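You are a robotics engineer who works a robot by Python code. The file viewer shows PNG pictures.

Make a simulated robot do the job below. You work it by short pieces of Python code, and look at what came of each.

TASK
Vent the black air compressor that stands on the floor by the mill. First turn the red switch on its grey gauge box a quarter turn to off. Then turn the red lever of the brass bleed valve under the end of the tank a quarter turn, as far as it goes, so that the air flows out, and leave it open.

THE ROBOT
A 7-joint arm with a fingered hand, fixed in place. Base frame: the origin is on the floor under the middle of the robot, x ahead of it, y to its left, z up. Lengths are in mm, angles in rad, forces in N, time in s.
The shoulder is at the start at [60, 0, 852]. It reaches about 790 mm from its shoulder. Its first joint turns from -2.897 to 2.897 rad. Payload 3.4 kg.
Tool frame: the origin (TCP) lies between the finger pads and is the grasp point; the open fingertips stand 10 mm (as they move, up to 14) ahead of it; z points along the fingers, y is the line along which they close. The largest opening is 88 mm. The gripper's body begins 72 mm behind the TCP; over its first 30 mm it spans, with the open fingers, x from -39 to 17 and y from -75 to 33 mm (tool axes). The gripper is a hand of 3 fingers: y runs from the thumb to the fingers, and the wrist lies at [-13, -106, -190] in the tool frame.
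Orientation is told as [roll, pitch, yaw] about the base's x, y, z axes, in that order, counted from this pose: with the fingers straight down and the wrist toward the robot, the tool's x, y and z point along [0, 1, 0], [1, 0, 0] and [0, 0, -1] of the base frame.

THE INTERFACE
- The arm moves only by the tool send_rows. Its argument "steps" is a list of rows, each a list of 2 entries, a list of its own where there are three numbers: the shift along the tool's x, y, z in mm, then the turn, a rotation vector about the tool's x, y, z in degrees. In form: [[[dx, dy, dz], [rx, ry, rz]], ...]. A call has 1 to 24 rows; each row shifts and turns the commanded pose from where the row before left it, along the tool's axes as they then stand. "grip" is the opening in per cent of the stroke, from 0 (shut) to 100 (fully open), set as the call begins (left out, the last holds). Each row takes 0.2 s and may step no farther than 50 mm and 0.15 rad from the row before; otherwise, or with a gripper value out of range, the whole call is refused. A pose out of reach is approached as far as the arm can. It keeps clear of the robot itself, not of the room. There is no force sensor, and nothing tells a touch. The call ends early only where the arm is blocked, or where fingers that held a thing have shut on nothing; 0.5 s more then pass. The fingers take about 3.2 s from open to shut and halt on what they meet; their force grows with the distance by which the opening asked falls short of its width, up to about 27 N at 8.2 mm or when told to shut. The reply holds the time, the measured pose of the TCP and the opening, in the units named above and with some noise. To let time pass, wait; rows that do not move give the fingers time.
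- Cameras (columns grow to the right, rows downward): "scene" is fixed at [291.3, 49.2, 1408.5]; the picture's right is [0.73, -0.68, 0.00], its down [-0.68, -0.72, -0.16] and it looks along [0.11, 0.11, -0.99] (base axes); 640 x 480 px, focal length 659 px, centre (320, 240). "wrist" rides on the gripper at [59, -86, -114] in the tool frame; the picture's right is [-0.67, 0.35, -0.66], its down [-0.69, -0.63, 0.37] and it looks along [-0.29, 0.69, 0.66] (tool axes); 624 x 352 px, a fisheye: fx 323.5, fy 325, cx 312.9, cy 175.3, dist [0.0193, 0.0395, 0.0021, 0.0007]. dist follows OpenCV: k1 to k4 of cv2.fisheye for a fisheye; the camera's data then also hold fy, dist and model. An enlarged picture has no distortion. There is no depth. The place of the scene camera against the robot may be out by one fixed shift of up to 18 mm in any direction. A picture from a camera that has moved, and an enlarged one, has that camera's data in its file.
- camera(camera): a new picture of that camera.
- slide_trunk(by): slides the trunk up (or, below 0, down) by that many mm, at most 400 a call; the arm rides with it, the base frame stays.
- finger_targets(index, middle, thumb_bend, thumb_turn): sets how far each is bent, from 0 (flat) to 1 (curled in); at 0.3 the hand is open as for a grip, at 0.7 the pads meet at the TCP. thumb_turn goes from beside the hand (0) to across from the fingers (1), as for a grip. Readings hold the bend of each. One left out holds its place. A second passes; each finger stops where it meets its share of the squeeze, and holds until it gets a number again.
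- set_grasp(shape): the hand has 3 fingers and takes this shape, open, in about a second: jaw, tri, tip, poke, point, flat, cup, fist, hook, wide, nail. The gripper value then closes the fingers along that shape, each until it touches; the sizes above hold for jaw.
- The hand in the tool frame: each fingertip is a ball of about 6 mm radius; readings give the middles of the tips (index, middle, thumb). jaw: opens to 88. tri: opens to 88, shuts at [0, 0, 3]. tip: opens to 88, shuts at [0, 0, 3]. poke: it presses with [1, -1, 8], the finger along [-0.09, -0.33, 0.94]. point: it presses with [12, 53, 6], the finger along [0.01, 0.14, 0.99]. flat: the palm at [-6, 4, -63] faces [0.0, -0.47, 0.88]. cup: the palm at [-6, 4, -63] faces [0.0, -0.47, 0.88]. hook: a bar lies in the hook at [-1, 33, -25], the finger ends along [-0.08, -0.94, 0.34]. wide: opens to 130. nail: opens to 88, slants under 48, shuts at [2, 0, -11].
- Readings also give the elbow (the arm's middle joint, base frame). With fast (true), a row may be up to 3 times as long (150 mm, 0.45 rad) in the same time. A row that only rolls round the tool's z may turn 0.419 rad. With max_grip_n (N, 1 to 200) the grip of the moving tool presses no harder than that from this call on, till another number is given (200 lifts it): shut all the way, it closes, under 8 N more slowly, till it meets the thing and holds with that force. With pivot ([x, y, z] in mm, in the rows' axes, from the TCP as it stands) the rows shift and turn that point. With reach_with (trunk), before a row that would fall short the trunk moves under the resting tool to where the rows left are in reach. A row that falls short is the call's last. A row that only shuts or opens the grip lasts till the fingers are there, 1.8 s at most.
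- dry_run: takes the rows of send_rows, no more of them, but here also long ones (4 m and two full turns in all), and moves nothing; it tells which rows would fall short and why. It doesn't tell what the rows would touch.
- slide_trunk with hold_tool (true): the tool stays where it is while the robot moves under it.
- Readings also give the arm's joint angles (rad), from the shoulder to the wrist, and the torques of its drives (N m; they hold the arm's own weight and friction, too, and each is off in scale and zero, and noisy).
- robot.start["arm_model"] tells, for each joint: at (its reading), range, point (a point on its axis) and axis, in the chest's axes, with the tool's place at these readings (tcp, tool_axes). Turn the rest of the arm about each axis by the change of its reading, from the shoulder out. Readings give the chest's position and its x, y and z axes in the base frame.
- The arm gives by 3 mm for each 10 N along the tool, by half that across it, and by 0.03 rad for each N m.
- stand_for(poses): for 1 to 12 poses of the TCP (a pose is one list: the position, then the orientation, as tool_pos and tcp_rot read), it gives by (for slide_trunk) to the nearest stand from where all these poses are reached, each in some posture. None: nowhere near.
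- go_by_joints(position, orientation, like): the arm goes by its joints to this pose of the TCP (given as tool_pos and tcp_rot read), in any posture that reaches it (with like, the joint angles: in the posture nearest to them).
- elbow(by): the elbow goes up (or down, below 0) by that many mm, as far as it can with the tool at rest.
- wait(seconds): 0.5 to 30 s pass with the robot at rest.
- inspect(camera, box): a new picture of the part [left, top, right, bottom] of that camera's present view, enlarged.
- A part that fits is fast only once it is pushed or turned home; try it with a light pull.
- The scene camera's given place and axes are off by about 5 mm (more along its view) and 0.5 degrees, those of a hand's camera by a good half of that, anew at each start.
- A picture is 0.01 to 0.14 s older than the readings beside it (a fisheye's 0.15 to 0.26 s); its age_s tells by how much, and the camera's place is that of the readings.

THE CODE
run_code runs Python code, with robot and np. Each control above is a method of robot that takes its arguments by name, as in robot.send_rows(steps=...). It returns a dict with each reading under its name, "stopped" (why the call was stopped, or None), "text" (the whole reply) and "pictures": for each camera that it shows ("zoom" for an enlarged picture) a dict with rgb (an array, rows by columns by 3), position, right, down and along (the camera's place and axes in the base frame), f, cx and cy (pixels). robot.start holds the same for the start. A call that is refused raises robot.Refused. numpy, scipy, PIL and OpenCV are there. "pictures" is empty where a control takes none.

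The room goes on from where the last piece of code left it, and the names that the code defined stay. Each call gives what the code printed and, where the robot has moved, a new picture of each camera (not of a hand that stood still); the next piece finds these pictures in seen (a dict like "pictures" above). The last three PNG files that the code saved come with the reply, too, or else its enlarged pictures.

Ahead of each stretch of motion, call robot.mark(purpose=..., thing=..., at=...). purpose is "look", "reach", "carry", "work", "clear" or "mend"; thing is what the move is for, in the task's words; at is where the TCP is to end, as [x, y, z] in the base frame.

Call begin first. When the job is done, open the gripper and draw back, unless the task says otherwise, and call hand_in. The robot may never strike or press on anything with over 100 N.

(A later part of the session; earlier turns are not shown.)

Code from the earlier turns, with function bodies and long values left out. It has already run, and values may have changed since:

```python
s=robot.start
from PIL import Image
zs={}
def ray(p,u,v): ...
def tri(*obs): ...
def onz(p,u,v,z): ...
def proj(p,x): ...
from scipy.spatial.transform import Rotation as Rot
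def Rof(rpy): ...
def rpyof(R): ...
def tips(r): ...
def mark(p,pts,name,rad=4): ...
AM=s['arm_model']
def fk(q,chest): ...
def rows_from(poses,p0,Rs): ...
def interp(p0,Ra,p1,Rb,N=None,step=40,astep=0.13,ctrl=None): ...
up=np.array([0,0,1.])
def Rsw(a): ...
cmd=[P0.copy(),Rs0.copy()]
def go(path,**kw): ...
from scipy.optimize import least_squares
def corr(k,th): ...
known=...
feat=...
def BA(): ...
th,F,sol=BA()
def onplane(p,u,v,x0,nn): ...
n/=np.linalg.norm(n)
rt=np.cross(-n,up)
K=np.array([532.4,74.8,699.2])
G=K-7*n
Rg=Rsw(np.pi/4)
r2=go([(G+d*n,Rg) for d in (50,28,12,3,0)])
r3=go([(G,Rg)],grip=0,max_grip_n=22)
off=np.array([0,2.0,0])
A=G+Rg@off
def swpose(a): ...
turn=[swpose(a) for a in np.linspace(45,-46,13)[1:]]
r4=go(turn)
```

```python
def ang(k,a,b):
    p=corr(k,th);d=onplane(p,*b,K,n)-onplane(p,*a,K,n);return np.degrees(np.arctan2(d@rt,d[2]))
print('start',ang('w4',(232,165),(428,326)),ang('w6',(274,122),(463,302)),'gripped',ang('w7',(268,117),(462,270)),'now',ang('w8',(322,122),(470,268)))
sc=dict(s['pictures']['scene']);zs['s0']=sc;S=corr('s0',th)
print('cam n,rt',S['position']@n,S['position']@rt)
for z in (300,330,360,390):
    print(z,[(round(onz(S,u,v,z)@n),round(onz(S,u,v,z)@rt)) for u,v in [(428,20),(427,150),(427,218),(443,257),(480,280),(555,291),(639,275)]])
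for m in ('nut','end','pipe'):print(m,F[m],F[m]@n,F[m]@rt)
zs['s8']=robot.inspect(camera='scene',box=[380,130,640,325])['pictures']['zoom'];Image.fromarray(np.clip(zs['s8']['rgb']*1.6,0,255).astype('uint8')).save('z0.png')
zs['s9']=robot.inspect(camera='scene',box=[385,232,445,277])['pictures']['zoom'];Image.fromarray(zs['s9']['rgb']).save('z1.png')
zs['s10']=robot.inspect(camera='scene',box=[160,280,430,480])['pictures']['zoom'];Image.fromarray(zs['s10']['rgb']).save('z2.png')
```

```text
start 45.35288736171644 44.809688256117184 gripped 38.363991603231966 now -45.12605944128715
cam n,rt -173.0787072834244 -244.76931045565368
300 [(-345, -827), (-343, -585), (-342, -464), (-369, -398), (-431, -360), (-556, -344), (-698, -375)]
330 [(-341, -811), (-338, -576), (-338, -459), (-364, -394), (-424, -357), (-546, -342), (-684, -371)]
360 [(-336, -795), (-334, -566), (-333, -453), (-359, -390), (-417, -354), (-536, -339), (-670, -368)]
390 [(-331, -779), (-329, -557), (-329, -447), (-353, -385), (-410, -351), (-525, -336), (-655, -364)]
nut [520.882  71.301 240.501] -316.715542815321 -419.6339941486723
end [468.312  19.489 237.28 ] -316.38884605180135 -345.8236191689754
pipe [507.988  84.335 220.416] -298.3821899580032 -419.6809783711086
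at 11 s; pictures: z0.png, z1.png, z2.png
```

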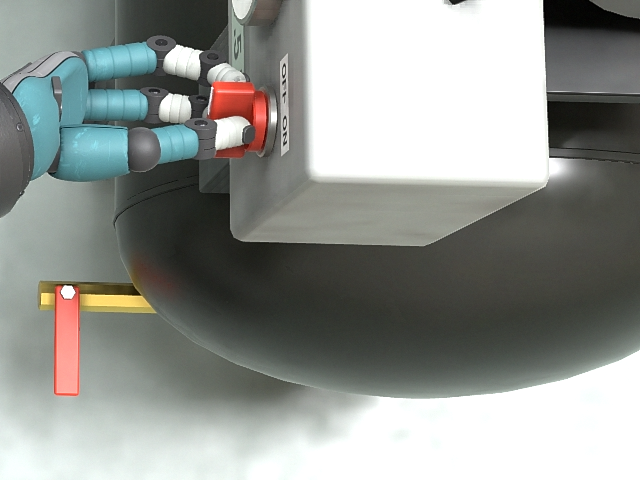

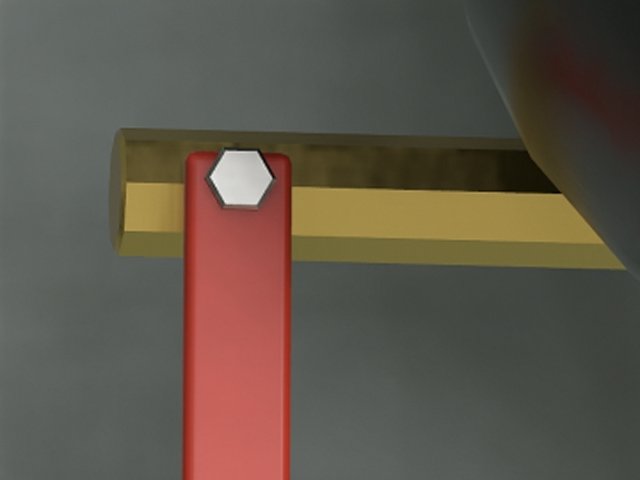

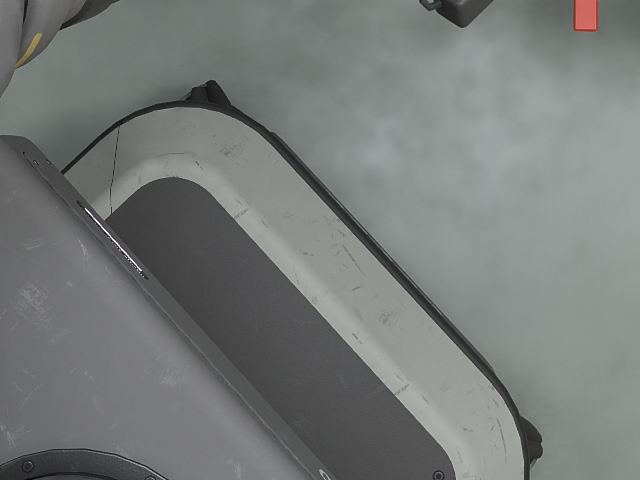

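```python
PV=np.array([520.9,71.3,235.])
def vpose(a,phi=25,r=55,dz=0,back=0,opt=1,PV_=None):
    P=PV if PV_ is None else PV_
    a=np.radians(a);phi=np.radians(phi)
    L=np.cos(a)*rt+np.sin(a)*n;Tn=-np.sin(a)*rt+np.cos(a)*n
    y=-Tn if opt==1 else Tn
    z=-np.cos(phi)*up-np.sin(phi)*L;R=np.array([np.cross(y,z),y,z]).T
    return (P+r*L+dz*up-back*z,R)
for opt,phi in ((1,25),(2,45)):
    poses=[vpose(0,phi,back=70,opt=opt)]+[vpose(a,phi,opt=opt) for a in (0,20,40,60,80,95)]
    print(opt,robot.stand_for(poses=[[*p,*rpyof(R)] for p,R in poses])['text'],np.degrees(Rot.from_matrix(cmd[1].T@poses[0][1]).as_rotvec()))
    for sl in (200,260,320):
        pth=[(cmd[0]+50*n,cmd[1])]+[(p+sl*up,R) for p,R in poses]
        print(opt,sl,robot.dry_run(steps=rows_from(pth,*cmd))['text'])
lo,hi=np.array(AM['range']).T
def ik(p,R,q0,chest):
    def f(q):
        pp,RR,_,_=fk(q,chest)
        return np.r_[(pp-p),300*Rot.from_matrix(RR@R.T).as_rotvec(),3*(q-q0),0.6*(q-(lo+hi)/2)/((hi-lo)/2)]
    so=least_squares(f,np.clip(q0,lo+1e-3,hi-1e-3),bounds=(lo,hi));return so.x,np.linalg.norm(so.fun[:6])
def sim(pth,r):
    q=np.array(r['joint angles']);ch=np.array(r['chest position'])
    for p,R in pth:
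        q,e=ik(p,R,q,ch);_,_,pts,_=fk(q,ch);print(q.round(2),round(e,1),'elb',pts[3].round(),'wr',pts[5].round())
pp,RR=vpose(0,back=70)
pth=interp(cmd[0]+50*n,cmd[1],pp+260*up,RR,N=10)+[(vpose(a)[0]+260*up,vpose(a)[1]) for a in (0,15,30,45,60,75,95)]
sim(pth,r4)
```

```text
1 by: -300.0 [ 19.577 116.985 116.985]
1 200 every row is in reach
fingertips at the last pose, as now bent (base frame): [[482.0, 98.0, 435.0], [471.0, 111.0, 428.0], [494.0, 118.0, 434.0]]
1 260 every row is in reach
fingertips at the last pose, as now bent (base frame): [[482.0, 98.0, 495.0], [471.0, 111.0, 488.0], [494.0, 118.0, 494.0]]
1 320 every row is in reach
fingertips at the last pose, as now bent (base frame): [[482.0, 98.0, 555.0], [471.0, 111.0, 548.0], [494.0, 118.0, 554.0]]
2 by: -300.0 [-89.998  -0.785   0.785]
2 200 every row is in reach
fingertips at the last pose, as now bent (base frame): [[494.0, 124.0, 427.0], [501.0, 114.0, 440.0], [479.0, 107.0, 433.0]]
2 260 would fall short: row 7, 8 (row 7: joint 2, 5 at its end (1 is at the shoulder); short by 21.0 mm and 0.349 rad; another posture of the arm reaches the last pose; with reach_with the robot looks for a place from which the rows are in reach)
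fingertips at the last pose, as now bent (base frame): [[494.0, 124.0, 487.0], [501.0, 114.0, 500.0], [479.0, 107.0, 493.0]]
2 320 every row is in reach
fingertips at the last pose, as now bent (base frame): [[494.0, 124.0, 547.0], [502.0, 114.0, 560.0], [479.0, 107.0, 553.0]]
[-1.18  0.68 -0.59  2.13 -1.77  0.63  0.8 ] 0.0 elb [ 149.  165. 1037.] wr [329. 194. 783.]
[-1.14  0.69 -0.57  2.12 -1.72  0.62  1.02] 0.0 elb [ 156.  162. 1036.] wr [336. 190. 782.]
[-1.09  0.68 -0.55  2.12 -1.69  0.6   1.26] 0.0 elb [ 163.  157. 1036.] wr [342. 180. 781.]
[-1.04  0.67 -0.54  2.13 -1.69  0.56  1.53] 0.0 elb [ 170.  151. 1038.] wr [347. 166. 781.]
[-0.97  0.66 -0.53  2.16 -1.75  0.51  1.83] 0.0 elb [ 178.  142. 1040.] wr [350. 147. 780.]
[-0.87  0.64 -0.48  2.19 -1.87  0.48  2.19] 0.1 elb [ 189.  128. 1043.] wr [350. 125. 776.]
[-0.71  0.62 -0.38  2.23 -2.07  0.48  2.58] 0.1 elb [ 203.  106. 1046.] wr [348.  99. 769.]
[-0.5   0.61 -0.25  2.28 -2.29  0.51  2.99] 0.1 elb [ 220.   78. 1046.] wr [342.  73. 758.]
[ 0.26  0.69  0.41  2.31 -2.42  0.76  3.  ] 0.2 elb [ 248.  -36. 1033.] wr [333.  47. 744.]
[ 0.78  0.98  0.78  2.33 -2.59  0.95  3.  ] 0.1 elb [ 241. -143.  978.] wr [321.  22. 725.]
[ 0.64  1.25  0.69  2.11 -2.68  1.02  3.  ] 0.0 elb [ 278. -135.  911.] wr [342.  43. 662.]
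[ 0.65  1.42  0.85  2.08 -2.53  1.32  3.  ] 0.0 elb [ 284. -137.  868.] wr [341.  90. 662.]
[ 0.66  1.69  1.03  1.98 -2.5   1.65  3.  ] 0.0 elb [ 282. -133.  804.] wr [352. 136. 662.]
[ 0.61  1.98  1.23  1.81 -2.58  1.93  3.  ] 0.0 elb [ 272. -107.  739.] wr [375. 178. 662.]
[ 0.45  2.06  1.43  1.54 -2.53  2.01  3.  ] 30.4 elb [280. -69. 726.] wr [429. 199. 667.]
[ 0.01  2.06  1.71  0.88 -2.48  2.01  3.  ] 57.8 elb [293.  31. 734.] wr [508. 244. 654.]
[-0.46  1.92  2.37  0.03 -2.86  1.87  3.  ] 39.6 elb [276. 134. 786.] wr [540. 247. 662.]
at 11 s; pictures: scene, wrist
```

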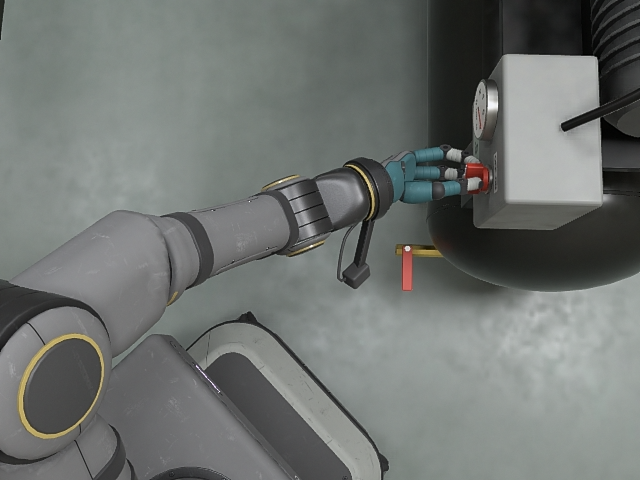

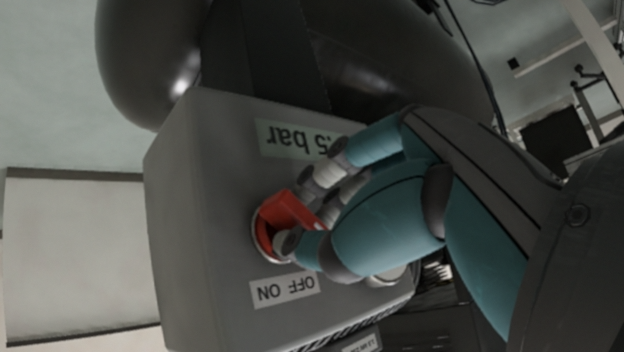

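```python
for phi,sl in ((45,300),(35,300)):
    pp,RR=vpose(0,phi,back=70,opt=2)
    pth=interp(cmd[0]+50*n,cmd[1],pp+sl*up,RR,N=6)+[(vpose(a,phi,opt=2)[0]+sl*up,vpose(a,phi,opt=2)[1]) for a in (0,15,30,45,60,75,95)]
    print('opt2',phi,sl);sim(pth,r4)
for sl in (220,280):
    print('opt1 flipped',sl)
    pp,RR=vpose(0,back=70)
    rr=dict(r4);rr['joint angles']=[-0.5,0.6,-0.3,2.2,0.0,-0.5,1.2]
    sim([(pp+sl*up,RR)]+[(vpose(a)[0]+sl*up,vpose(a)[1]) for a in (0,15,30,45,60,75,95)],rr)
```

```text
opt2 45 300
[-0.98  0.49 -0.52  2.34 -2.5   0.53  0.97] 0.1 elb [ 157.  114. 1069.] wr [314. 130. 800.]
[ 0.39  0.45  0.63  2.42 -2.86  0.53  0.72] 0.6 elb [ 196.  -34. 1075.] wr [319.  63. 805.]
[ 1.08  0.79  1.08  2.38 -2.86  0.25  0.19] 0.1 elb [ 180. -159. 1024.] wr [335.  -3. 801.]
[ 1.19  0.9   1.01  2.24 -2.86 -0.17 -0.  ] 0.0 elb [ 168. -189. 1000.] wr [361. -66. 787.]
[ 1.12  0.97  0.85  2.01 -2.86 -0.59 -0.1 ] 0.0 elb [ 182. -194.  980.] wr [ 394. -120.  763.]
[ 0.98  1.09  0.68  1.72 -2.86 -1.   -0.16] 0.0 elb [ 214. -190.  949.] wr [ 433. -166.  728.]
[ 0.81  1.28  0.64  1.52 -2.86 -0.95 -0.14] 0.0 elb [ 252. -172.  901.] wr [ 468. -131.  678.]
[ 0.95  1.24  0.71  1.79 -2.72 -0.62 -0.16] 0.0 elb [ 227. -193.  912.] wr [ 417. -110.  678.]
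[ 1.12  1.33  0.85  2.01 -2.62 -0.24 -0.21] 0.0 elb [ 197. -220.  893.] wr [374. -77. 678.]
[ 1.28  1.58  0.98  2.16 -2.72  0.19 -0.17] 0.1 elb [ 162. -241.  830.] wr [340. -34. 678.]
[ 1.39  1.95  1.04  2.25 -2.86  0.62 -0.19] 0.1 elb [ 132. -226.  741.] wr [319.  16. 678.]
[ 1.26  2.06  1.17  2.22 -2.86  0.94 -0.06] 32.8 elb [ 159. -203.  718.] wr [335.  55. 702.]
[ 0.57  1.51  0.96  2.1  -2.86  1.32  1.05] 0.2 elb [ 295. -118.  849.] wr [324. 142. 678.]
opt2 35 300
[-1.01  0.48 -0.54  2.32 -2.42  0.48  0.9 ] 0.1 elb [ 154.  115. 1070.] wr [319. 135. 805.]
[ 0.02  0.36  0.29  2.38 -2.86  0.39  0.87] 0.5 elb [ 183.    7. 1085.] wr [329.  73. 816.]
[ 0.88  0.6   0.95  2.33 -2.86  0.14  0.42] 0.2 elb [ 186. -109. 1056.] wr [350.  11. 818.]
[ 1.02  0.74  0.93  2.19 -2.86 -0.24  0.21] 0.0 elb [ 185. -148. 1030.] wr [380. -47. 808.]
[ 0.96  0.85  0.78  1.97 -2.86 -0.64  0.1 ] 0.0 elb [ 202. -159. 1006.] wr [417. -98. 787.]
[ 0.83  0.99  0.61  1.68 -2.86 -1.03  0.03] 0.0 elb [ 233. -159.  971.] wr [ 458. -140.  755.]
[ 0.68  1.2   0.55  1.49 -2.86 -0.97  0.03] 0.0 elb [ 269. -144.  920.] wr [ 487. -112.  698.]
[ 0.78  1.13  0.61  1.74 -2.71 -0.68  0.04] 0.0 elb [ 250. -160.  937.] wr [441. -97. 698.]
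[ 0.92  1.15  0.74  1.95 -2.57 -0.35  0.03] 0.0 elb [ 230. -183.  935.] wr [400. -70. 698.]
[ 1.08  1.33  0.93  2.1  -2.57  0.06  0.06] 0.1 elb [ 205. -215.  895.] wr [367. -34. 698.]
[ 1.15  1.56  1.04  2.2  -2.72  0.47  0.22] 0.0 elb [ 194. -225.  838.] wr [345.   9. 698.]
[ 1.08  1.72  1.09  2.21 -2.85  0.84  0.42] 0.0 elb [ 207. -210.  797.] wr [335.  57. 698.]
[ 0.83  1.76  1.14  2.12 -2.86  1.23  0.76] 0.1 elb [ 255. -164.  790.] wr [341. 121. 698.]
opt1 flipped 220
[-0.53  0.94 -0.39  2.25  0.22 -0.65  1.11] 0.0 elb [264. 105. 981.] wr [321.  22. 685.]
[-0.54  1.19 -0.33  2.01  0.34 -0.64  1.11] 0.0 elb [284. 121. 919.] wr [342.  43. 622.]
[-0.72  1.2  -0.36  1.97  0.84 -0.49  0.99] 0.1 elb [260. 158. 916.] wr [341.  90. 622.]
[-0.64  1.17 -0.19  1.87  1.47 -0.57  0.54] 0.1 elb [268. 146. 923.] wr [352. 136. 622.]
[-0.53  1.2  -0.02  1.71  1.83 -0.78  0.32] 0.1 elb [281. 128. 916.] wr [374. 178. 622.]
[-0.47  1.27  0.1   1.49  2.07 -0.99  0.24] 0.0 elb [290. 120. 897.] wr [407. 212. 622.]
[-0.43  1.39  0.17  1.22  2.25 -1.2   0.23] 0.0 elb [296. 115. 867.] wr [447. 237. 622.]
[-0.42  1.65  0.25  0.66  2.42 -1.53  0.22] 0.2 elb [292. 112. 799.] wr [508. 252. 622.]
opt1 flipped 280
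[-0.6   0.69 -0.49  2.37  0.19 -0.52  1.05] 0.0 elb [ 226.   93. 1034.] wr [321.  22. 745.]
[-0.59  0.97 -0.4   2.16  0.29 -0.57  1.09] 0.0 elb [261. 118. 974.] wr [342.  43. 682.]
[-0.86  1.02 -0.51  2.13  0.8  -0.37  1.04] 0.1 elb [229. 170. 962.] wr [341.  90. 682.]
[-0.72  0.96 -0.28  2.02  1.58 -0.52  0.41] 0.2 elb [242. 146. 974.] wr [352. 136. 682.]
[-0.61  0.99 -0.1   1.86  1.96 -0.75  0.21] 0.1 elb [257. 132. 968.] wr [374. 178. 682.]
[-0.54  1.06  0.    1.64  2.2  -0.97  0.15] 0.0 elb [269. 127. 949.] wr [407. 212. 682.]
[-0.5   1.17  0.06  1.39  2.39 -1.18  0.16] 0.0 elb [282. 124. 922.] wr [447. 237. 682.]
[-0.45  1.39  0.12  0.94  2.57 -1.49  0.21] 0.1 elb [295. 118. 867.] wr [508. 252. 682.]
at 11 s; pictures: none, as the robot has not moved
```

```python
body={'tcp':([0,0,3],8),'fing':([0,30,0],10),'thumb':([0,-30,0],10),'knuck':([0,30,-65],15),'palm':([-11,-30,-90],40),'cam':([62,-92,-120],25),'wrist':([-13,-106,-190],45)}
def clear(x):
    a=np.array([x@n,x@rt,x[2]])
    def box(l,h):return np.linalg.norm(np.maximum(np.maximum(np.array(l)-a,a-np.array(h)),0))
    d1=box([-460,-545,500],[-350,-380,780]);d2=box([-350,-450,680],[-322,-410,720]);d3=box([-350,-540,670],[-336,-465,750])
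    v=np.array([a[0]+525,max(a[1]+450,0)*190/115,a[2]-370]);k=np.linalg.norm(v);g=v/k*np.array([1,190/115,1]);d4=(k-190)/np.linalg.norm(g)
    return min(d1,d2,d3,d4)
def clr(p,R):return {k:round(clear(p+R@np.array(o))-rad) for k,(o,rad) in body.items()}
ch=np.array(r4['chest position']);SL=250
qa,_=ik(cmd[0]+45*n,cmd[1],np.array(r4['joint angles']),ch)
pp,RR=vpose(0,back=70)
qb,_=ik(pp+SL*up,RR,np.array([-0.65,0.85,-0.5,2.3,0.15,-0.6,1.1]),ch);print(qa,qb,pp)
for t in np.linspace(0,1,11):
    p,R,pts,_=fk(qa+(qb-qa)*t,ch);print(p.round(),clr(p,R))
for dz in (200,150,100,50,0):print(dz,clr(pp+dz*up,RR))
for a in (0,30,60,90,96):print(a,clr(*vpose(a)))
```

```text
[-1.224  0.675 -0.635  2.156 -1.865  0.61   0.599] [-0.609  0.832 -0.478  2.315  0.172 -0.586  1.151] [460.922  11.66  298.442]
[506. 102. 702.] {'tcp': 27, 'fing': 28, 'thumb': 28, 'knuck': 88, 'palm': 88, 'cam': 156, 'wrist': 196}
[478.  67. 658.] {'tcp': 36, 'fing': 43, 'thumb': 46, 'knuck': 83, 'palm': 77, 'cam': 173, 'wrist': 181}
[447.  47. 619.] {'tcp': 64, 'fing': 56, 'thumb': 78, 'knuck': 91, 'palm': 78, 'cam': 188, 'wrist': 167}
[419.  40. 586.] {'tcp': 90, 'fing': 74, 'thumb': 108, 'knuck': 104, 'palm': 86, 'cam': 200, 'wrist': 156}
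[398.  44. 560.] {'tcp': 112, 'fing': 91, 'thumb': 132, 'knuck': 104, 'palm': 95, 'cam': 205, 'wrist': 147}
[388.  53. 542.] {'tcp': 125, 'fing': 100, 'thumb': 147, 'knuck': 99, 'palm': 102, 'cam': 201, 'wrist': 141}
[389.  62. 530.] {'tcp': 127, 'fing': 99, 'thumb': 151, 'knuck': 89, 'palm': 101, 'cam': 190, 'wrist': 138}
[400.  66. 526.] {'tcp': 118, 'fing': 87, 'thumb': 143, 'knuck': 72, 'palm': 94, 'cam': 171, 'wrist': 138}
[419.  61. 528.] {'tcp': 98, 'fing': 66, 'thumb': 125, 'knuck': 52, 'palm': 84, 'cam': 146, 'wrist': 142}
[441.  43. 536.] {'tcp': 70, 'fing': 40, 'thumb': 98, 'knuck': 41, 'palm': 75, 'cam': 118, 'wrist': 145}
[461.  12. 548.] {'tcp': 47, 'fing': 35, 'thumb': 68, 'knuck': 57, 'palm': 72, 'cam': 95, 'wrist': 150}
200 {'tcp': 47, 'fing': 35, 'thumb': 68, 'knuck': 57, 'palm': 72, 'cam': 103, 'wrist': 150}
150 {'tcp': 69, 'fing': 50, 'thumb': 83, 'knuck': 57, 'palm': 72, 'cam': 106, 'wrist': 150}
100 {'tcp': 61, 'fing': 42, 'thumb': 80, 'knuck': 68, 'palm': 75, 'cam': 106, 'wrist': 150}
50 {'tcp': 61, 'fing': 42, 'thumb': 79, 'knuck': 60, 'palm': 85, 'cam': 107, 'wrist': 150}
0 {'tcp': 68, 'fing': 49, 'thumb': 86, 'knuck': 58, 'palm': 81, 'cam': 113, 'wrist': 153}
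0 {'tcp': 73, 'fing': 51, 'thumb': 91, 'knuck': 43, 'palm': 65, 'cam': 97, 'wrist': 135}
30 {'tcp': 89, 'fing': 75, 'thumb': 102, 'knuck': 73, 'palm': 84, 'cam': 99, 'wrist': 150}
60 {'tcp': 98, 'fing': 92, 'thumb': 104, 'knuck': 93, 'palm': 92, 'cam': 82, 'wrist': 155}
90 {'tcp': 100, 'fing': 103, 'thumb': 96, 'knuck': 102, 'palm': 87, 'cam': 43, 'wrist': 122}
96 {'tcp': 99, 'fing': 104, 'thumb': 93, 'knuck': 103, 'palm': 83, 'cam': 33, 'wrist': 110}
at 11 s; pictures: none, as the robot has not moved
```

```python
p_,R_=cmd[0].copy(),cmd[1].copy()
robot.mark(purpose='clear',thing='red switch',at=(p_+45*n).tolist())
r5=go([(p_,R_),(p_+15*n,R_),(p_+45*n,R_)],grip=50)
zs['w9']=robot.inspect(camera='wrist',box=[185,190,325,320])['pictures']['zoom'];Image.fromarray(zs['w9']['rgb']).save('z0.png')
zs['s11']=robot.inspect(camera='scene',box=[410,135,530,225])['pictures']['zoom'];Image.fromarray(zs['s11']['rgb']).save('z1.png')
```

```text
clock: 12.9
tool_pos: [506.1, 100.1, 702.7]
tcp_rot: [-1.569, 0.803, 0.783]
finger_gap: 44.7
shape: jaw
bend: [0.5, 0.5, 0.51, 1.0]
fingertips: [[4.9, 27.8, 3.0], [-8.7, 28.3, 4.1], [-0.2, -29.7, 2.6]]
joint angles: [-1.23, 0.674, -0.648, 2.161, -1.873, 0.6, 0.607]
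joint torques: [0.77, -8.26, -2.52, -3.29, -0.03, 0.69, -0.03]
elbow: [139.9, 168.7, 1036.6]
joints allow a turn about the tool's z of: [2.618, 0.0]
trunk travel left (down, up): [-325.0, 265.0]
chest position: [-0.3, 0.8, 852.3]
chest axes: [[1.0, -0.0001, 0.0004], [0.0001, 1.0, -0.001], [-0.0004, 0.001, 1.0]]
err [ 0.476 -1.664  0.647] [-0.017  0.085 -0.009]
at 13 s; pictures: scene, wrist, z0.png, z1.png
```

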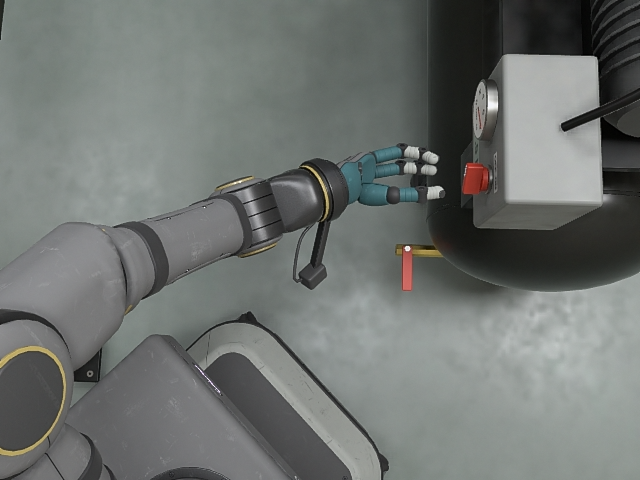

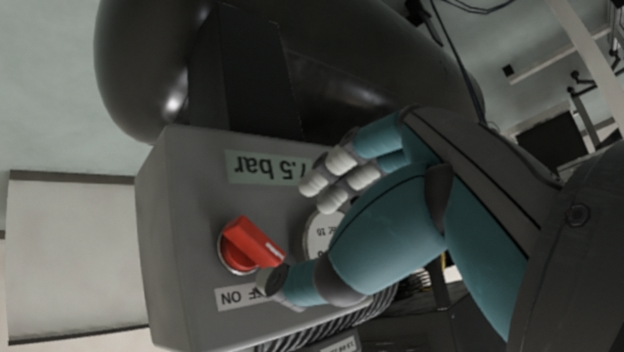

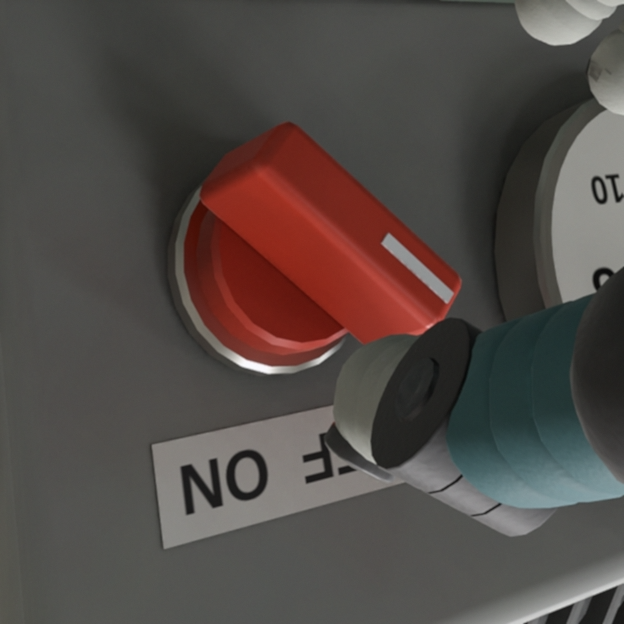

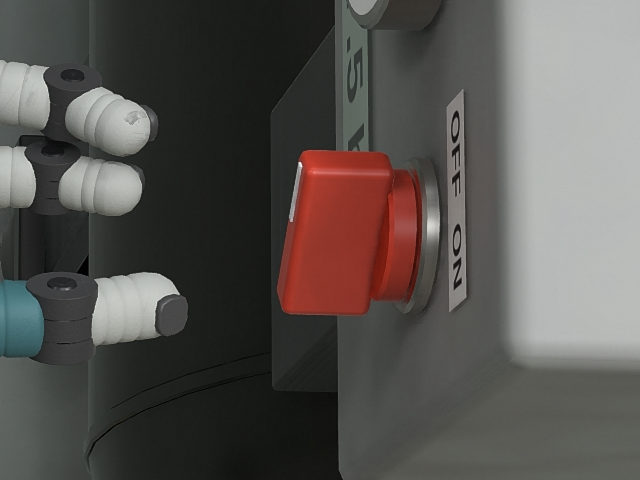

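```python
print('switch angle',ang('w9',(300,128),(457,274)))
robot.mark(purpose='reach',thing='red lever of the bleed valve',at=vpose(0)[0].tolist())
r6=robot.go_by_joints(position=(pp+SL*up).tolist(),orientation=rpyof(RR).tolist(),like=qb.tolist());print(r6['text'])
if r6['stopped'] is None and np.linalg.norm(np.array(r6['tool_pos'])-pp-SL*up)<8:
    r7=robot.slide_trunk(by=-SL);print(r7['text'])
    cmd[0],cmd[1]=pp.copy(),RR.copy()
```

```text
switch angle -44.21342925265465
clock: 15.6
tool_pos: [461.2, 11.3, 548.4]
tcp_rot: [0.438, 0.002, -0.79]
finger_gap: 44.6
shape: jaw
bend: [0.5, 0.5, 0.51, 1.0]
fingertips: [[4.9, 27.8, 3.0], [-8.7, 28.3, 4.1], [-0.2, -29.7, 2.6]]
joint angles: [-0.6, 0.822, -0.475, 2.316, 0.169, -0.581, 1.147]
joint torques: [0.42, -8.75, -2.47, -1.92, 0.15, -0.37, 0.0]
elbow: [242.7, 106.2, 1004.7]
trunk travel left (down, up): [-325.0, 265.0]
chest position: [-0.0, 1.8, 850.2]
chest axes: [[1.0, 0.0, 0.0002], [0.0, 1.0, -0.0007], [-0.0002, 0.0007, 1.0]]
clock: 19.4
tool_pos: [463.1, 10.2, 299.6]
tcp_rot: [0.436, 0.002, -0.789]
finger_gap: 44.6
shape: jaw
bend: [0.5, 0.5, 0.51, 1.0]
fingertips: [[4.9, 27.8, 3.0], [-8.7, 28.3, 4.1], [-0.2, -29.7, 2.6]]
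joint angles: [-0.602, 0.824, -0.475, 2.314, 0.168, -0.579, 1.147]
joint torques: [0.28, -8.77, -2.0, -2.0, 0.21, -0.57, 0.09]
elbow: [242.5, 108.6, 757.0]
trunk travel left (down, up): [-75.0, 515.0]
chest position: [0.2, 0.3, 602.7]
chest axes: [[1.0, 0.0, 0.0002], [0.0, 1.0, -0.0007], [-0.0002, 0.0007, 1.0]]
at 19 s; pictures: scene, wrist
```

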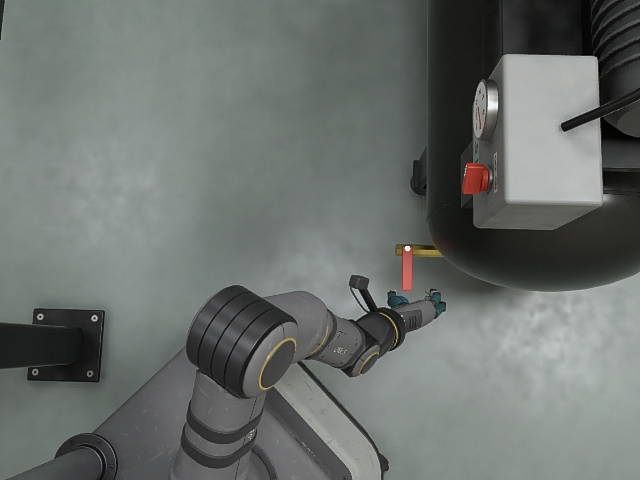

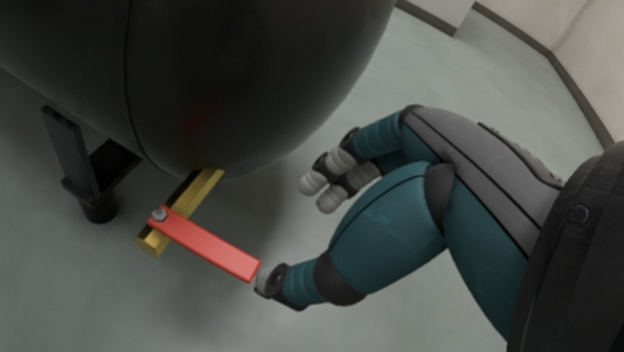

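```python
zs['w10']=robot.inspect(camera='wrist',box=[125,160,275,300])['pictures']['zoom'];mark(corr('w10',th),[F['nut'],F['end'],F['pipe']],'z0.png')
zs['w11']=robot.inspect(camera='wrist',box=[130,190,200,260])['pictures']['zoom'];mark(corr('w11',th),[F['nut'],F['end'],F['pipe']],'z1.png')
zs['s12']=robot.inspect(camera='scene',box=[360,235,467,315])['pictures']['zoom'];mark(corr('s12',th),tips(r7),'z2.png')
```

```text
at 19 s; pictures: z0.png, z1.png, z2.png
```

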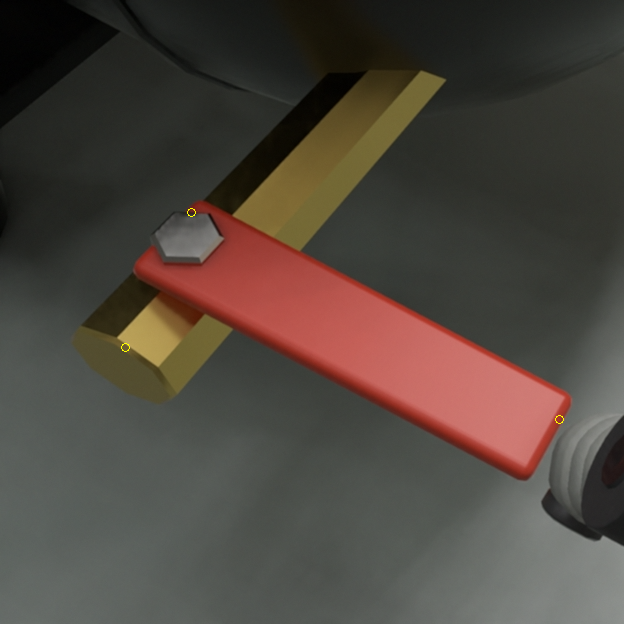

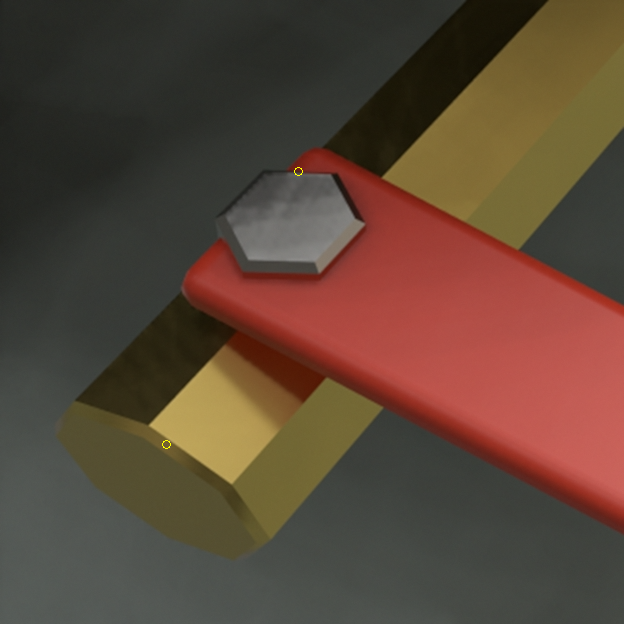

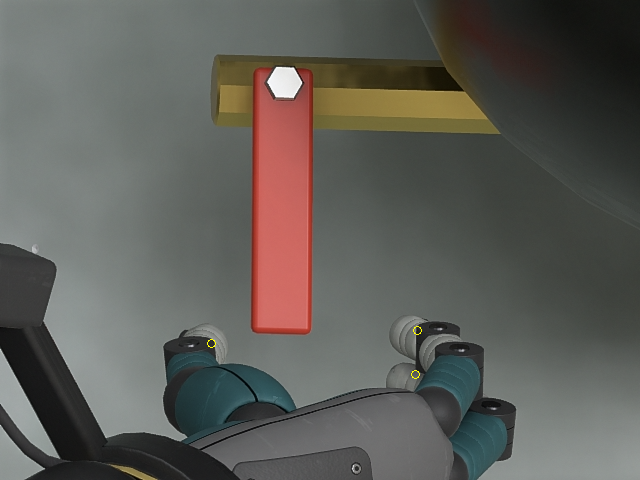

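```python
feat['nut'].append(('w11',290,217));feat['end'].append(('w10',547,437));feat['pipe'].append(('w11',160,483))
feat['l3'].append(('w9',150,444));feat['l3'].append(('w8',153,488));feat['l1'].append(('w8',441,528))
feat['l4']=[('s4',599,325),('w9',163,548),('w8',173,609)]
T7=tips(r7)
known+= [('s12',T7[0],409,334),('s12',T7[1],407,380),('s12',T7[2],207,344)]
th,F,sol=BA();print(sol.fun.round(1))
for m in ('nut','end','pipe'):print(m,F[m],F[m]@n,F[m]@rt)
w=corr('w10',th)
for uv in [(200,202),(134,268),(571,398),(526,478)]:
    x=onz(w,*uv,F['end'][2]);print(x,x@n,x@rt)
```

```text
40.89597742606115 [ 3.772 -2.764 -0.543  0.192 -0.362  0.513  0.759  1.561 -0.093 -0.393
 -0.338  0.372]
[ 0.4 -0.3 -0.   0.5 -0.9  1.3  0.3  0.5 -0.  -1.6 -1.4  1.5 -1.8 -0.3
 -1.1 -0.6  1.5 -0.3 -0.6 -0.9 -1.5  2.4 -1.2  0.6 -0.3  0.9  1.4 -0.2
  1.4 -0.7  0.6  0.3 -0.6 -0.2  0.7  0.3 -0.3 -0.2 -0.3  0.3  0.5  0.2
 -0.1 -0.4 -0.2 -0.   0.1 -0.1 -0.1  0.1 -0.  -0.1 -0.   0.1  0.2  1.1
  0.  -0.6  0.7  0.1  0.2  0.4  0.6 -0.3  0.2  0.6  0.  -0.4  0.4  0.6
 -0.4 -0.3 -2.1  2.3  2.3 -2.1 -0.8 -0.3 -0.1 -0.3  0.4 -0.1  0.1  0.2
 -0.3  0.4 -0.2 -0.3 -1.2 -0.4 -0.2 -0.3  0.5 -0.3 -0.   0.2  0.  -0.2
  0.5 -0.2 -2.2  2.2  2.2 -2.3]
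nut [523.177  72.499 231.441] -317.4849383784614 -422.10621150293673
end [470.721  18.828 224.512] -318.55542394311624 -347.0659493552749
pipe [509.905  85.903 211.387] -298.62157680201864 -422.14598612593227
[534.384  69.527 224.512] -327.49403078988104 -427.9580378505597
[522.371  81.889 224.512] -310.25837403913 -428.15556794619977
[476.655  12.158 224.512] -327.4694366637277 -346.5708524950447
[464.315  24.642 224.512] -309.9168568395506 -346.62259654395746
at 19 s; pictures: none, as the robot has not moved
```

```python
camoff=np.mean([Rof(r['tcp_rot']).T@(np.array(r['pictures']['wrist']['position'])-r['tool_pos']) for r in (s,) ],0)
print(camoff,[zs[k]['position']-(cmd[0]+cmd[1]@np.array([59,-86,-114])) for k in('w10','w11')])
PV=-318.0*n-422.0*rt+225.5*up;print(PV)
def vp(a,back=0):return vpose(a,r=56,dz=-2,back=back)
appr=[vp(0,b) for b in (55,30,12,3,0)]
print(robot.dry_run(steps=rows_from(appr+[vp(a) for a in np.linspace(0,96,17)[1:]],*cmd))['text'])
robot.mark(purpose='reach',thing='red lever of the bleed valve',at=vp(0)[0].tolist())
r8=go(appr)
zs['w12']=robot.inspect(camera='wrist',box=[215,150,365,300])['pictures']['zoom'];mark(corr('w12',th),tips(r8)+[PV+56*rt,F['end']],'z0.png')
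zs['s13']=robot.inspect(camera='scene',box=[360,235,467,315])['pictures']['zoom'];mark(corr('s13',th),tips(r8),'z1.png')
zs['w13']=robot.inspect(camera='wrist',box=[110,90,260,240])['pictures']['zoom'];mark(corr('w13',th),[F['nut'],F['pipe']],'z2.png')
```

```text
[  58.5    -83.785 -114.784] [array([-0.236, -1.776,  0.605]), array([-0.236, -1.776,  0.605])]
[523.465  72.059 225.5  ]
every row is in reach
fingertips at the last pose, as now bent (base frame): [[470.0, 94.0, 223.0], [463.0, 104.0, 217.0], [512.0, 133.0, 221.0]]
clock: 21.0
tool_pos: [484.7, 32.6, 223.8]
tcp_rot: [0.436, 0.0, -0.789]
finger_gap: 44.6
shape: jaw
bend: [0.5, 0.5, 0.51, 1.0]
fingertips: [[4.9, 27.8, 3.0], [-8.7, 28.3, 4.1], [-0.2, -29.7, 2.6]]
joint angles: [-0.581, 1.134, -0.38, 2.051, 0.298, -0.607, 1.155]
joint torques: [0.5, -10.21, -2.53, -1.23, 0.2, -0.45, 0.08]
elbow: [278.4, 125.9, 683.7]
joints allow a turn about the tool's z of: [3.316, -4.189]
trunk travel left (down, up): [-75.0, 515.0]
chest position: [0.2, 0.4, 602.6]
chest axes: [[1.0, 0.0, 0.0001], [0.0, 1.0, -0.0008], [-0.0001, 0.0008, 1.0]]
err [0.945 0.027 0.3  ] [-0.019 -0.019  0.04 ]
at 21 s; pictures: scene, wrist, z0.png, z1.png, z2.png
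```

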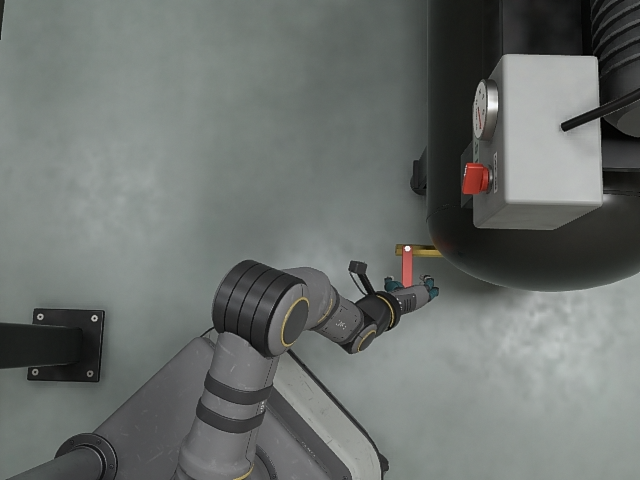

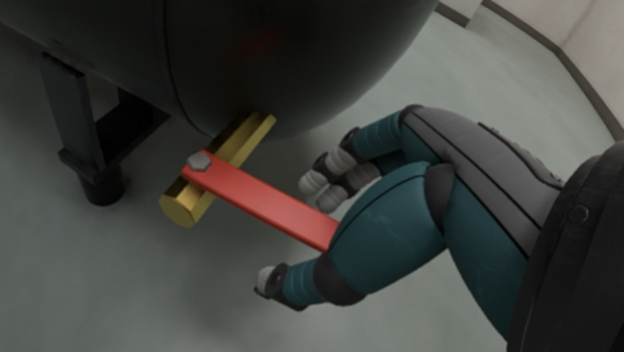

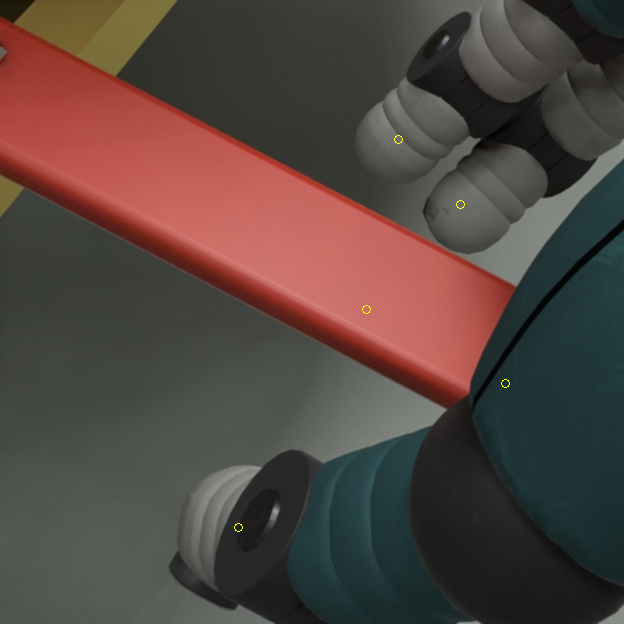

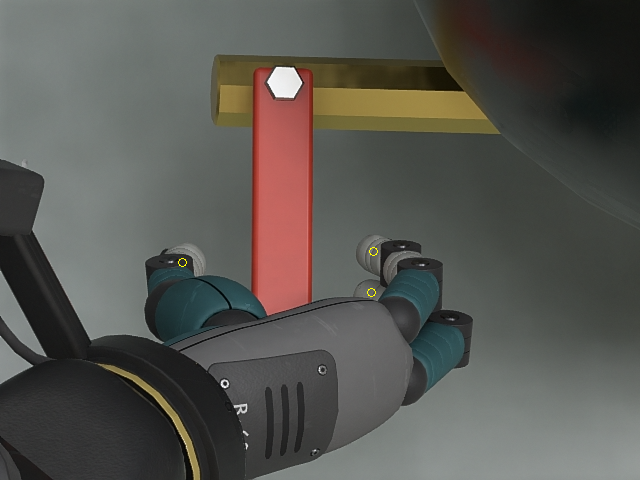

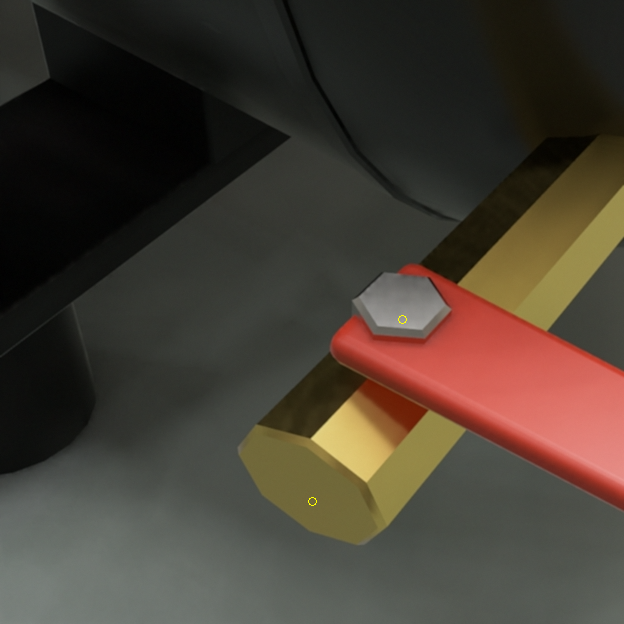

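```python
r9=go([vp(0)],grip=0,max_grip_n=25)
zs['w14']=robot.inspect(camera='wrist',box=[160,110,370,300])['pictures']['zoom'];mark(corr('w14',th),tips(r9),'z0.png')
zs['s14']=robot.inspect(camera='scene',box=[360,235,467,315])['pictures']['zoom'];mark(corr('s14',th),tips(r9),'z1.png')
```

```text
clock: 23.1
tool_pos: [483.2, 33.6, 219.9]
tcp_rot: [0.432, 0.004, -0.79]
finger_gap: 3.4
shape: jaw
bend: [0.7, 0.73, 0.68, 1.0]
fingertips: [[5.3, 5.1, 2.6], [-8.7, -0.9, 0.4], [0.6, -5.8, 0.7]]
joint angles: [-0.585, 1.145, -0.377, 2.046, 0.309, -0.604, 1.154]
joint torques: [2.08, -13.89, -6.63, -3.21, 1.13, -2.09, 0.24]
elbow: [277.5, 127.1, 680.3]
joints allow a turn about the tool's z of: [3.316, -4.189]
trunk travel left (down, up): [-75.0, 515.0]
chest position: [0.5, 0.5, 602.4]
chest axes: [[1.0, 0.0002, -0.0005], [-0.0002, 1.0, -0.001], [0.0005, 0.001, 1.0]]
err [-0.555  1.027 -3.6  ] [ 0.165 -0.248  0.189]
at 23 s; pictures: scene, wrist, z0.png, z1.png
```

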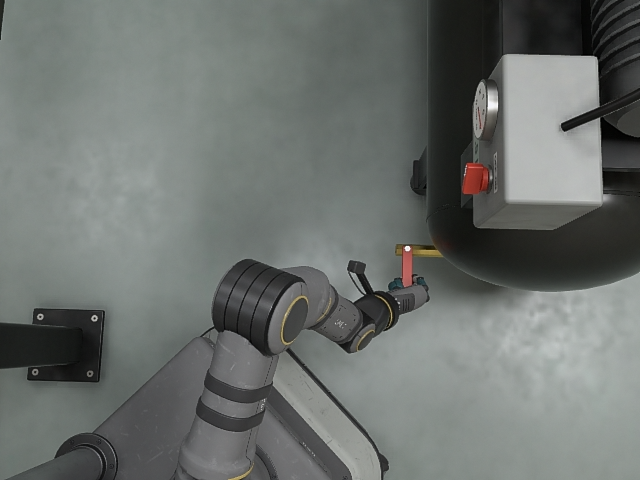

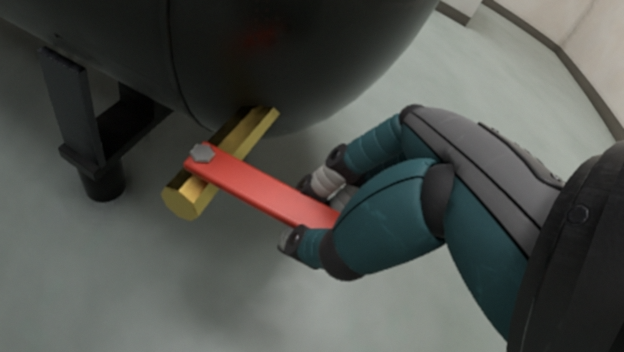

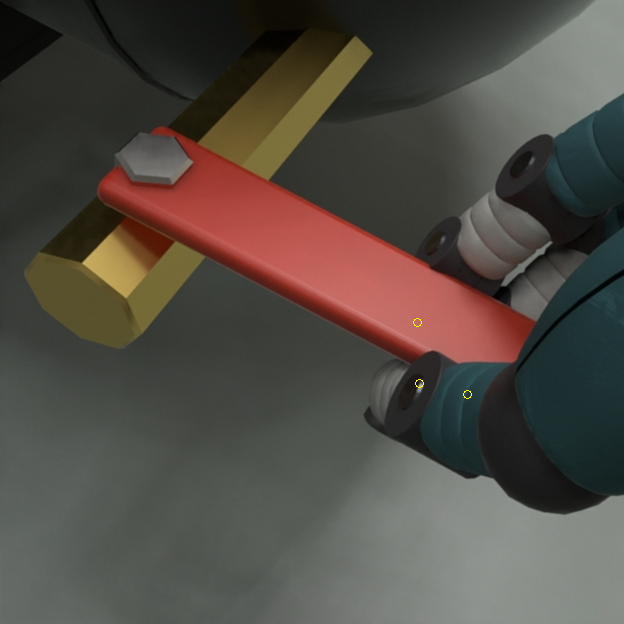

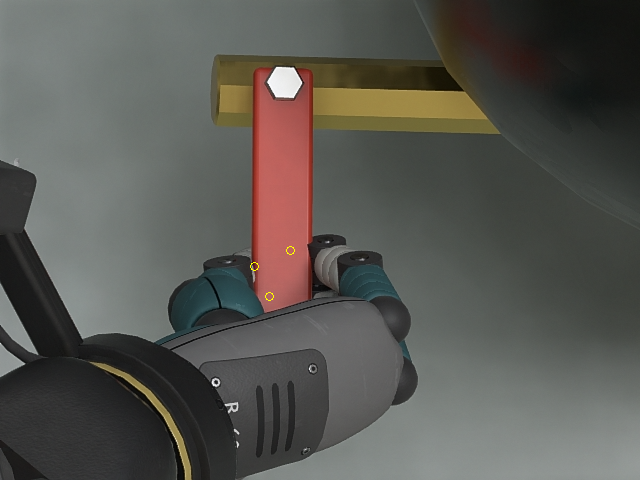

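```python
def Jt(r):
    q=np.array(r['joint angles']);p,R,pts,axs=fk(q,np.array(r['chest position']))
    return np.array([np.cross(axs[i],(p-pts[i])/1000) for i in range(7)])
def dF(r,r0):
    return -np.linalg.lstsq(Jt(r),np.array(r['joint torques'])-np.array(r0['joint torques']),rcond=None)[0]
print('force on hand',dF(r9,r8))
def vq(a,back=0):return vpose(a,r=56,dz=-5,back=back)
robot.mark(purpose='work',thing='red lever of the bleed valve',at=vq(90)[0].tolist())
r10=go([vq(3),vq(6.5),vq(10)])
f=dF(r10,r8);print('force on hand',f,f@n,f@rt)
zs['w15']=robot.inspect(camera='wrist',box=[160,110,370,300])['pictures']['zoom'];mark(corr('w15',th),tips(r10),'z0.png')
zs['s15']=robot.inspect(camera='scene',box=[360,235,467,315])['pictures']['zoom'];mark(corr('s15',th),tips(r10),'z1.png')
```

```text
force on hand [-3.826  3.551 -8.766]
clock: 24.3
tool_pos: [479.5, 38.6, 217.8]
tcp_rot: [0.437, 0.0, -0.961]
finger_gap: 3.0
shape: jaw
bend: [0.7, 0.73, 0.69, 1.0]
fingertips: [[5.4, 7.3, 1.8], [-10.4, -0.8, -1.1], [-0.4, -3.4, -0.5]]
joint angles: [-0.716, 1.166, -0.407, 2.023, 0.616, -0.497, 1.121]
joint torques: [-0.5, -12.11, -2.56, -0.92, 0.17, -0.77, 0.05]
elbow: [257.9, 155.2, 676.6]
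joints allow a turn about the tool's z of: [3.491, -4.189]
trunk travel left (down, up): [-75.0, 515.0]
chest position: [0.7, 0.3, 602.6]
chest axes: [[1.0, -0.0001, -0.0006], [0.0001, 1.0, -0.0009], [0.0006, 0.0009, 1.0]]
err [ 1.998 -1.468 -2.7  ] [ 0.043  0.038 -0.091]
force on hand [ 4.474 -1.77  -8.107] -4.409271294664013 -1.9242991230978264
at 24 s; pictures: scene, wrist, z0.png, z1.png
```

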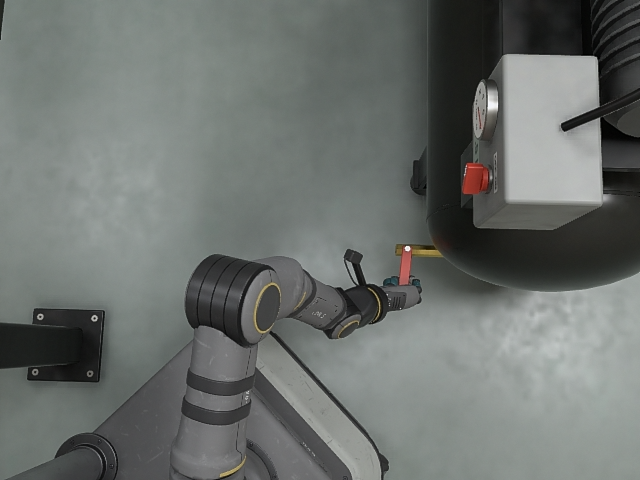

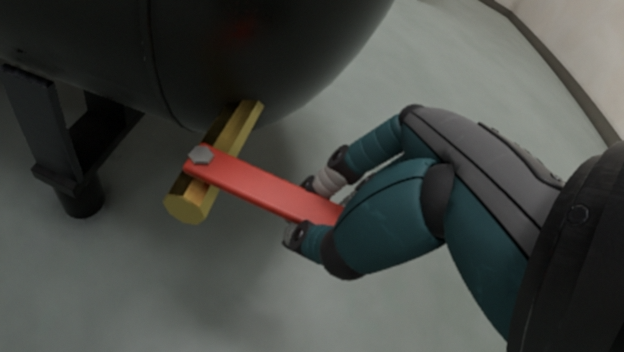

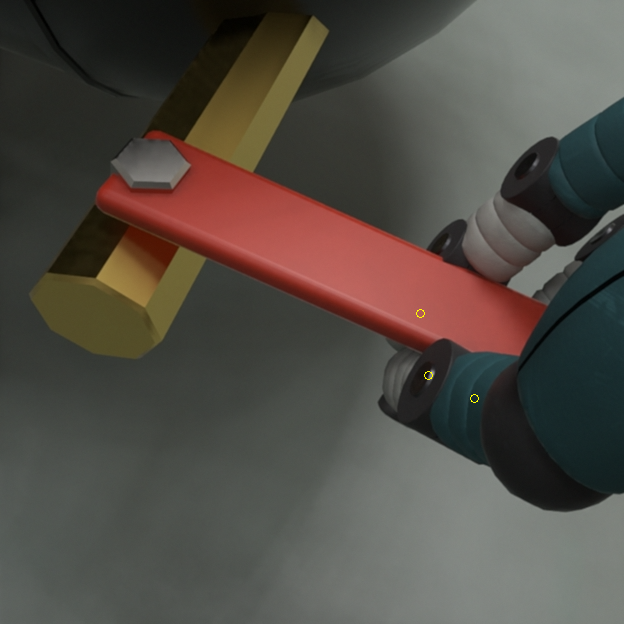

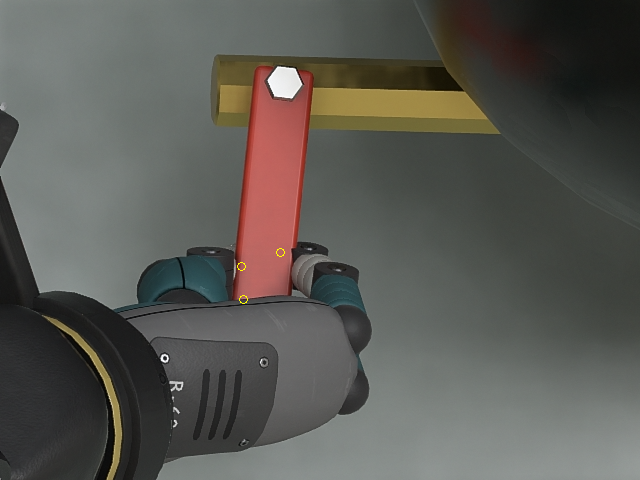

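```python
def vq(a,back=0):return vpose(a,r=56,dz=-6,back=back)
r11=go([vq(a) for a in np.linspace(10,93,15)[1:]])
f=dF(r11,r8);print('force on hand',f,f@n,f@rt)
zs['w16']=robot.inspect(camera='wrist',box=[160,110,370,300])['pictures']['zoom'];mark(corr('w16',th),tips(r11),'z0.png')
zs['s16']=robot.inspect(camera='scene',box=[345,210,452,290])['pictures']['zoom'];mark(corr('s16',th),tips(r11),'z1.png')
zs['s17']=robot.inspect(camera='scene',box=[440,70,547,150])['pictures']['zoom'];mark(zs['s17'],[],'z2.png')
```

```text
clock: 27.6
tool_pos: [485.2, 111.1, 216.6]
tcp_rot: [0.442, -0.004, -2.41]
finger_gap: 3.8
shape: jaw
bend: [0.71, 0.74, 0.69, 1.0]
fingertips: [[3.6, 6.2, 1.6], [-9.9, -1.2, -0.5], [-0.4, -4.1, 0.6]]
joint angles: [-0.456, 1.538, 0.133, 0.799, 2.519, -1.473, 0.199]
joint torques: [-0.12, -18.72, 0.12, -6.64, -0.88, -0.92, 0.19]
elbow: [294.2, 120.0, 574.2]
joints allow a turn about the tool's z of: [2.793, -3.665]
trunk travel left (down, up): [-75.0, 515.0]
chest position: [0.2, 2.0, 598.8]
chest axes: [[1.0, 0.0001, -0.0006], [-0.0001, 1.0, -0.0011], [0.0006, 0.0011, 1.0]]
err [-0.912 -2.681 -2.9  ] [-0.174  0.325 -0.169]
force on hand [ -5.019  -7.061 -13.005] -1.4679854953005151 8.537604602590033
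at 28 s; pictures: scene, wrist, z0.png, z1.png, z2.png
```

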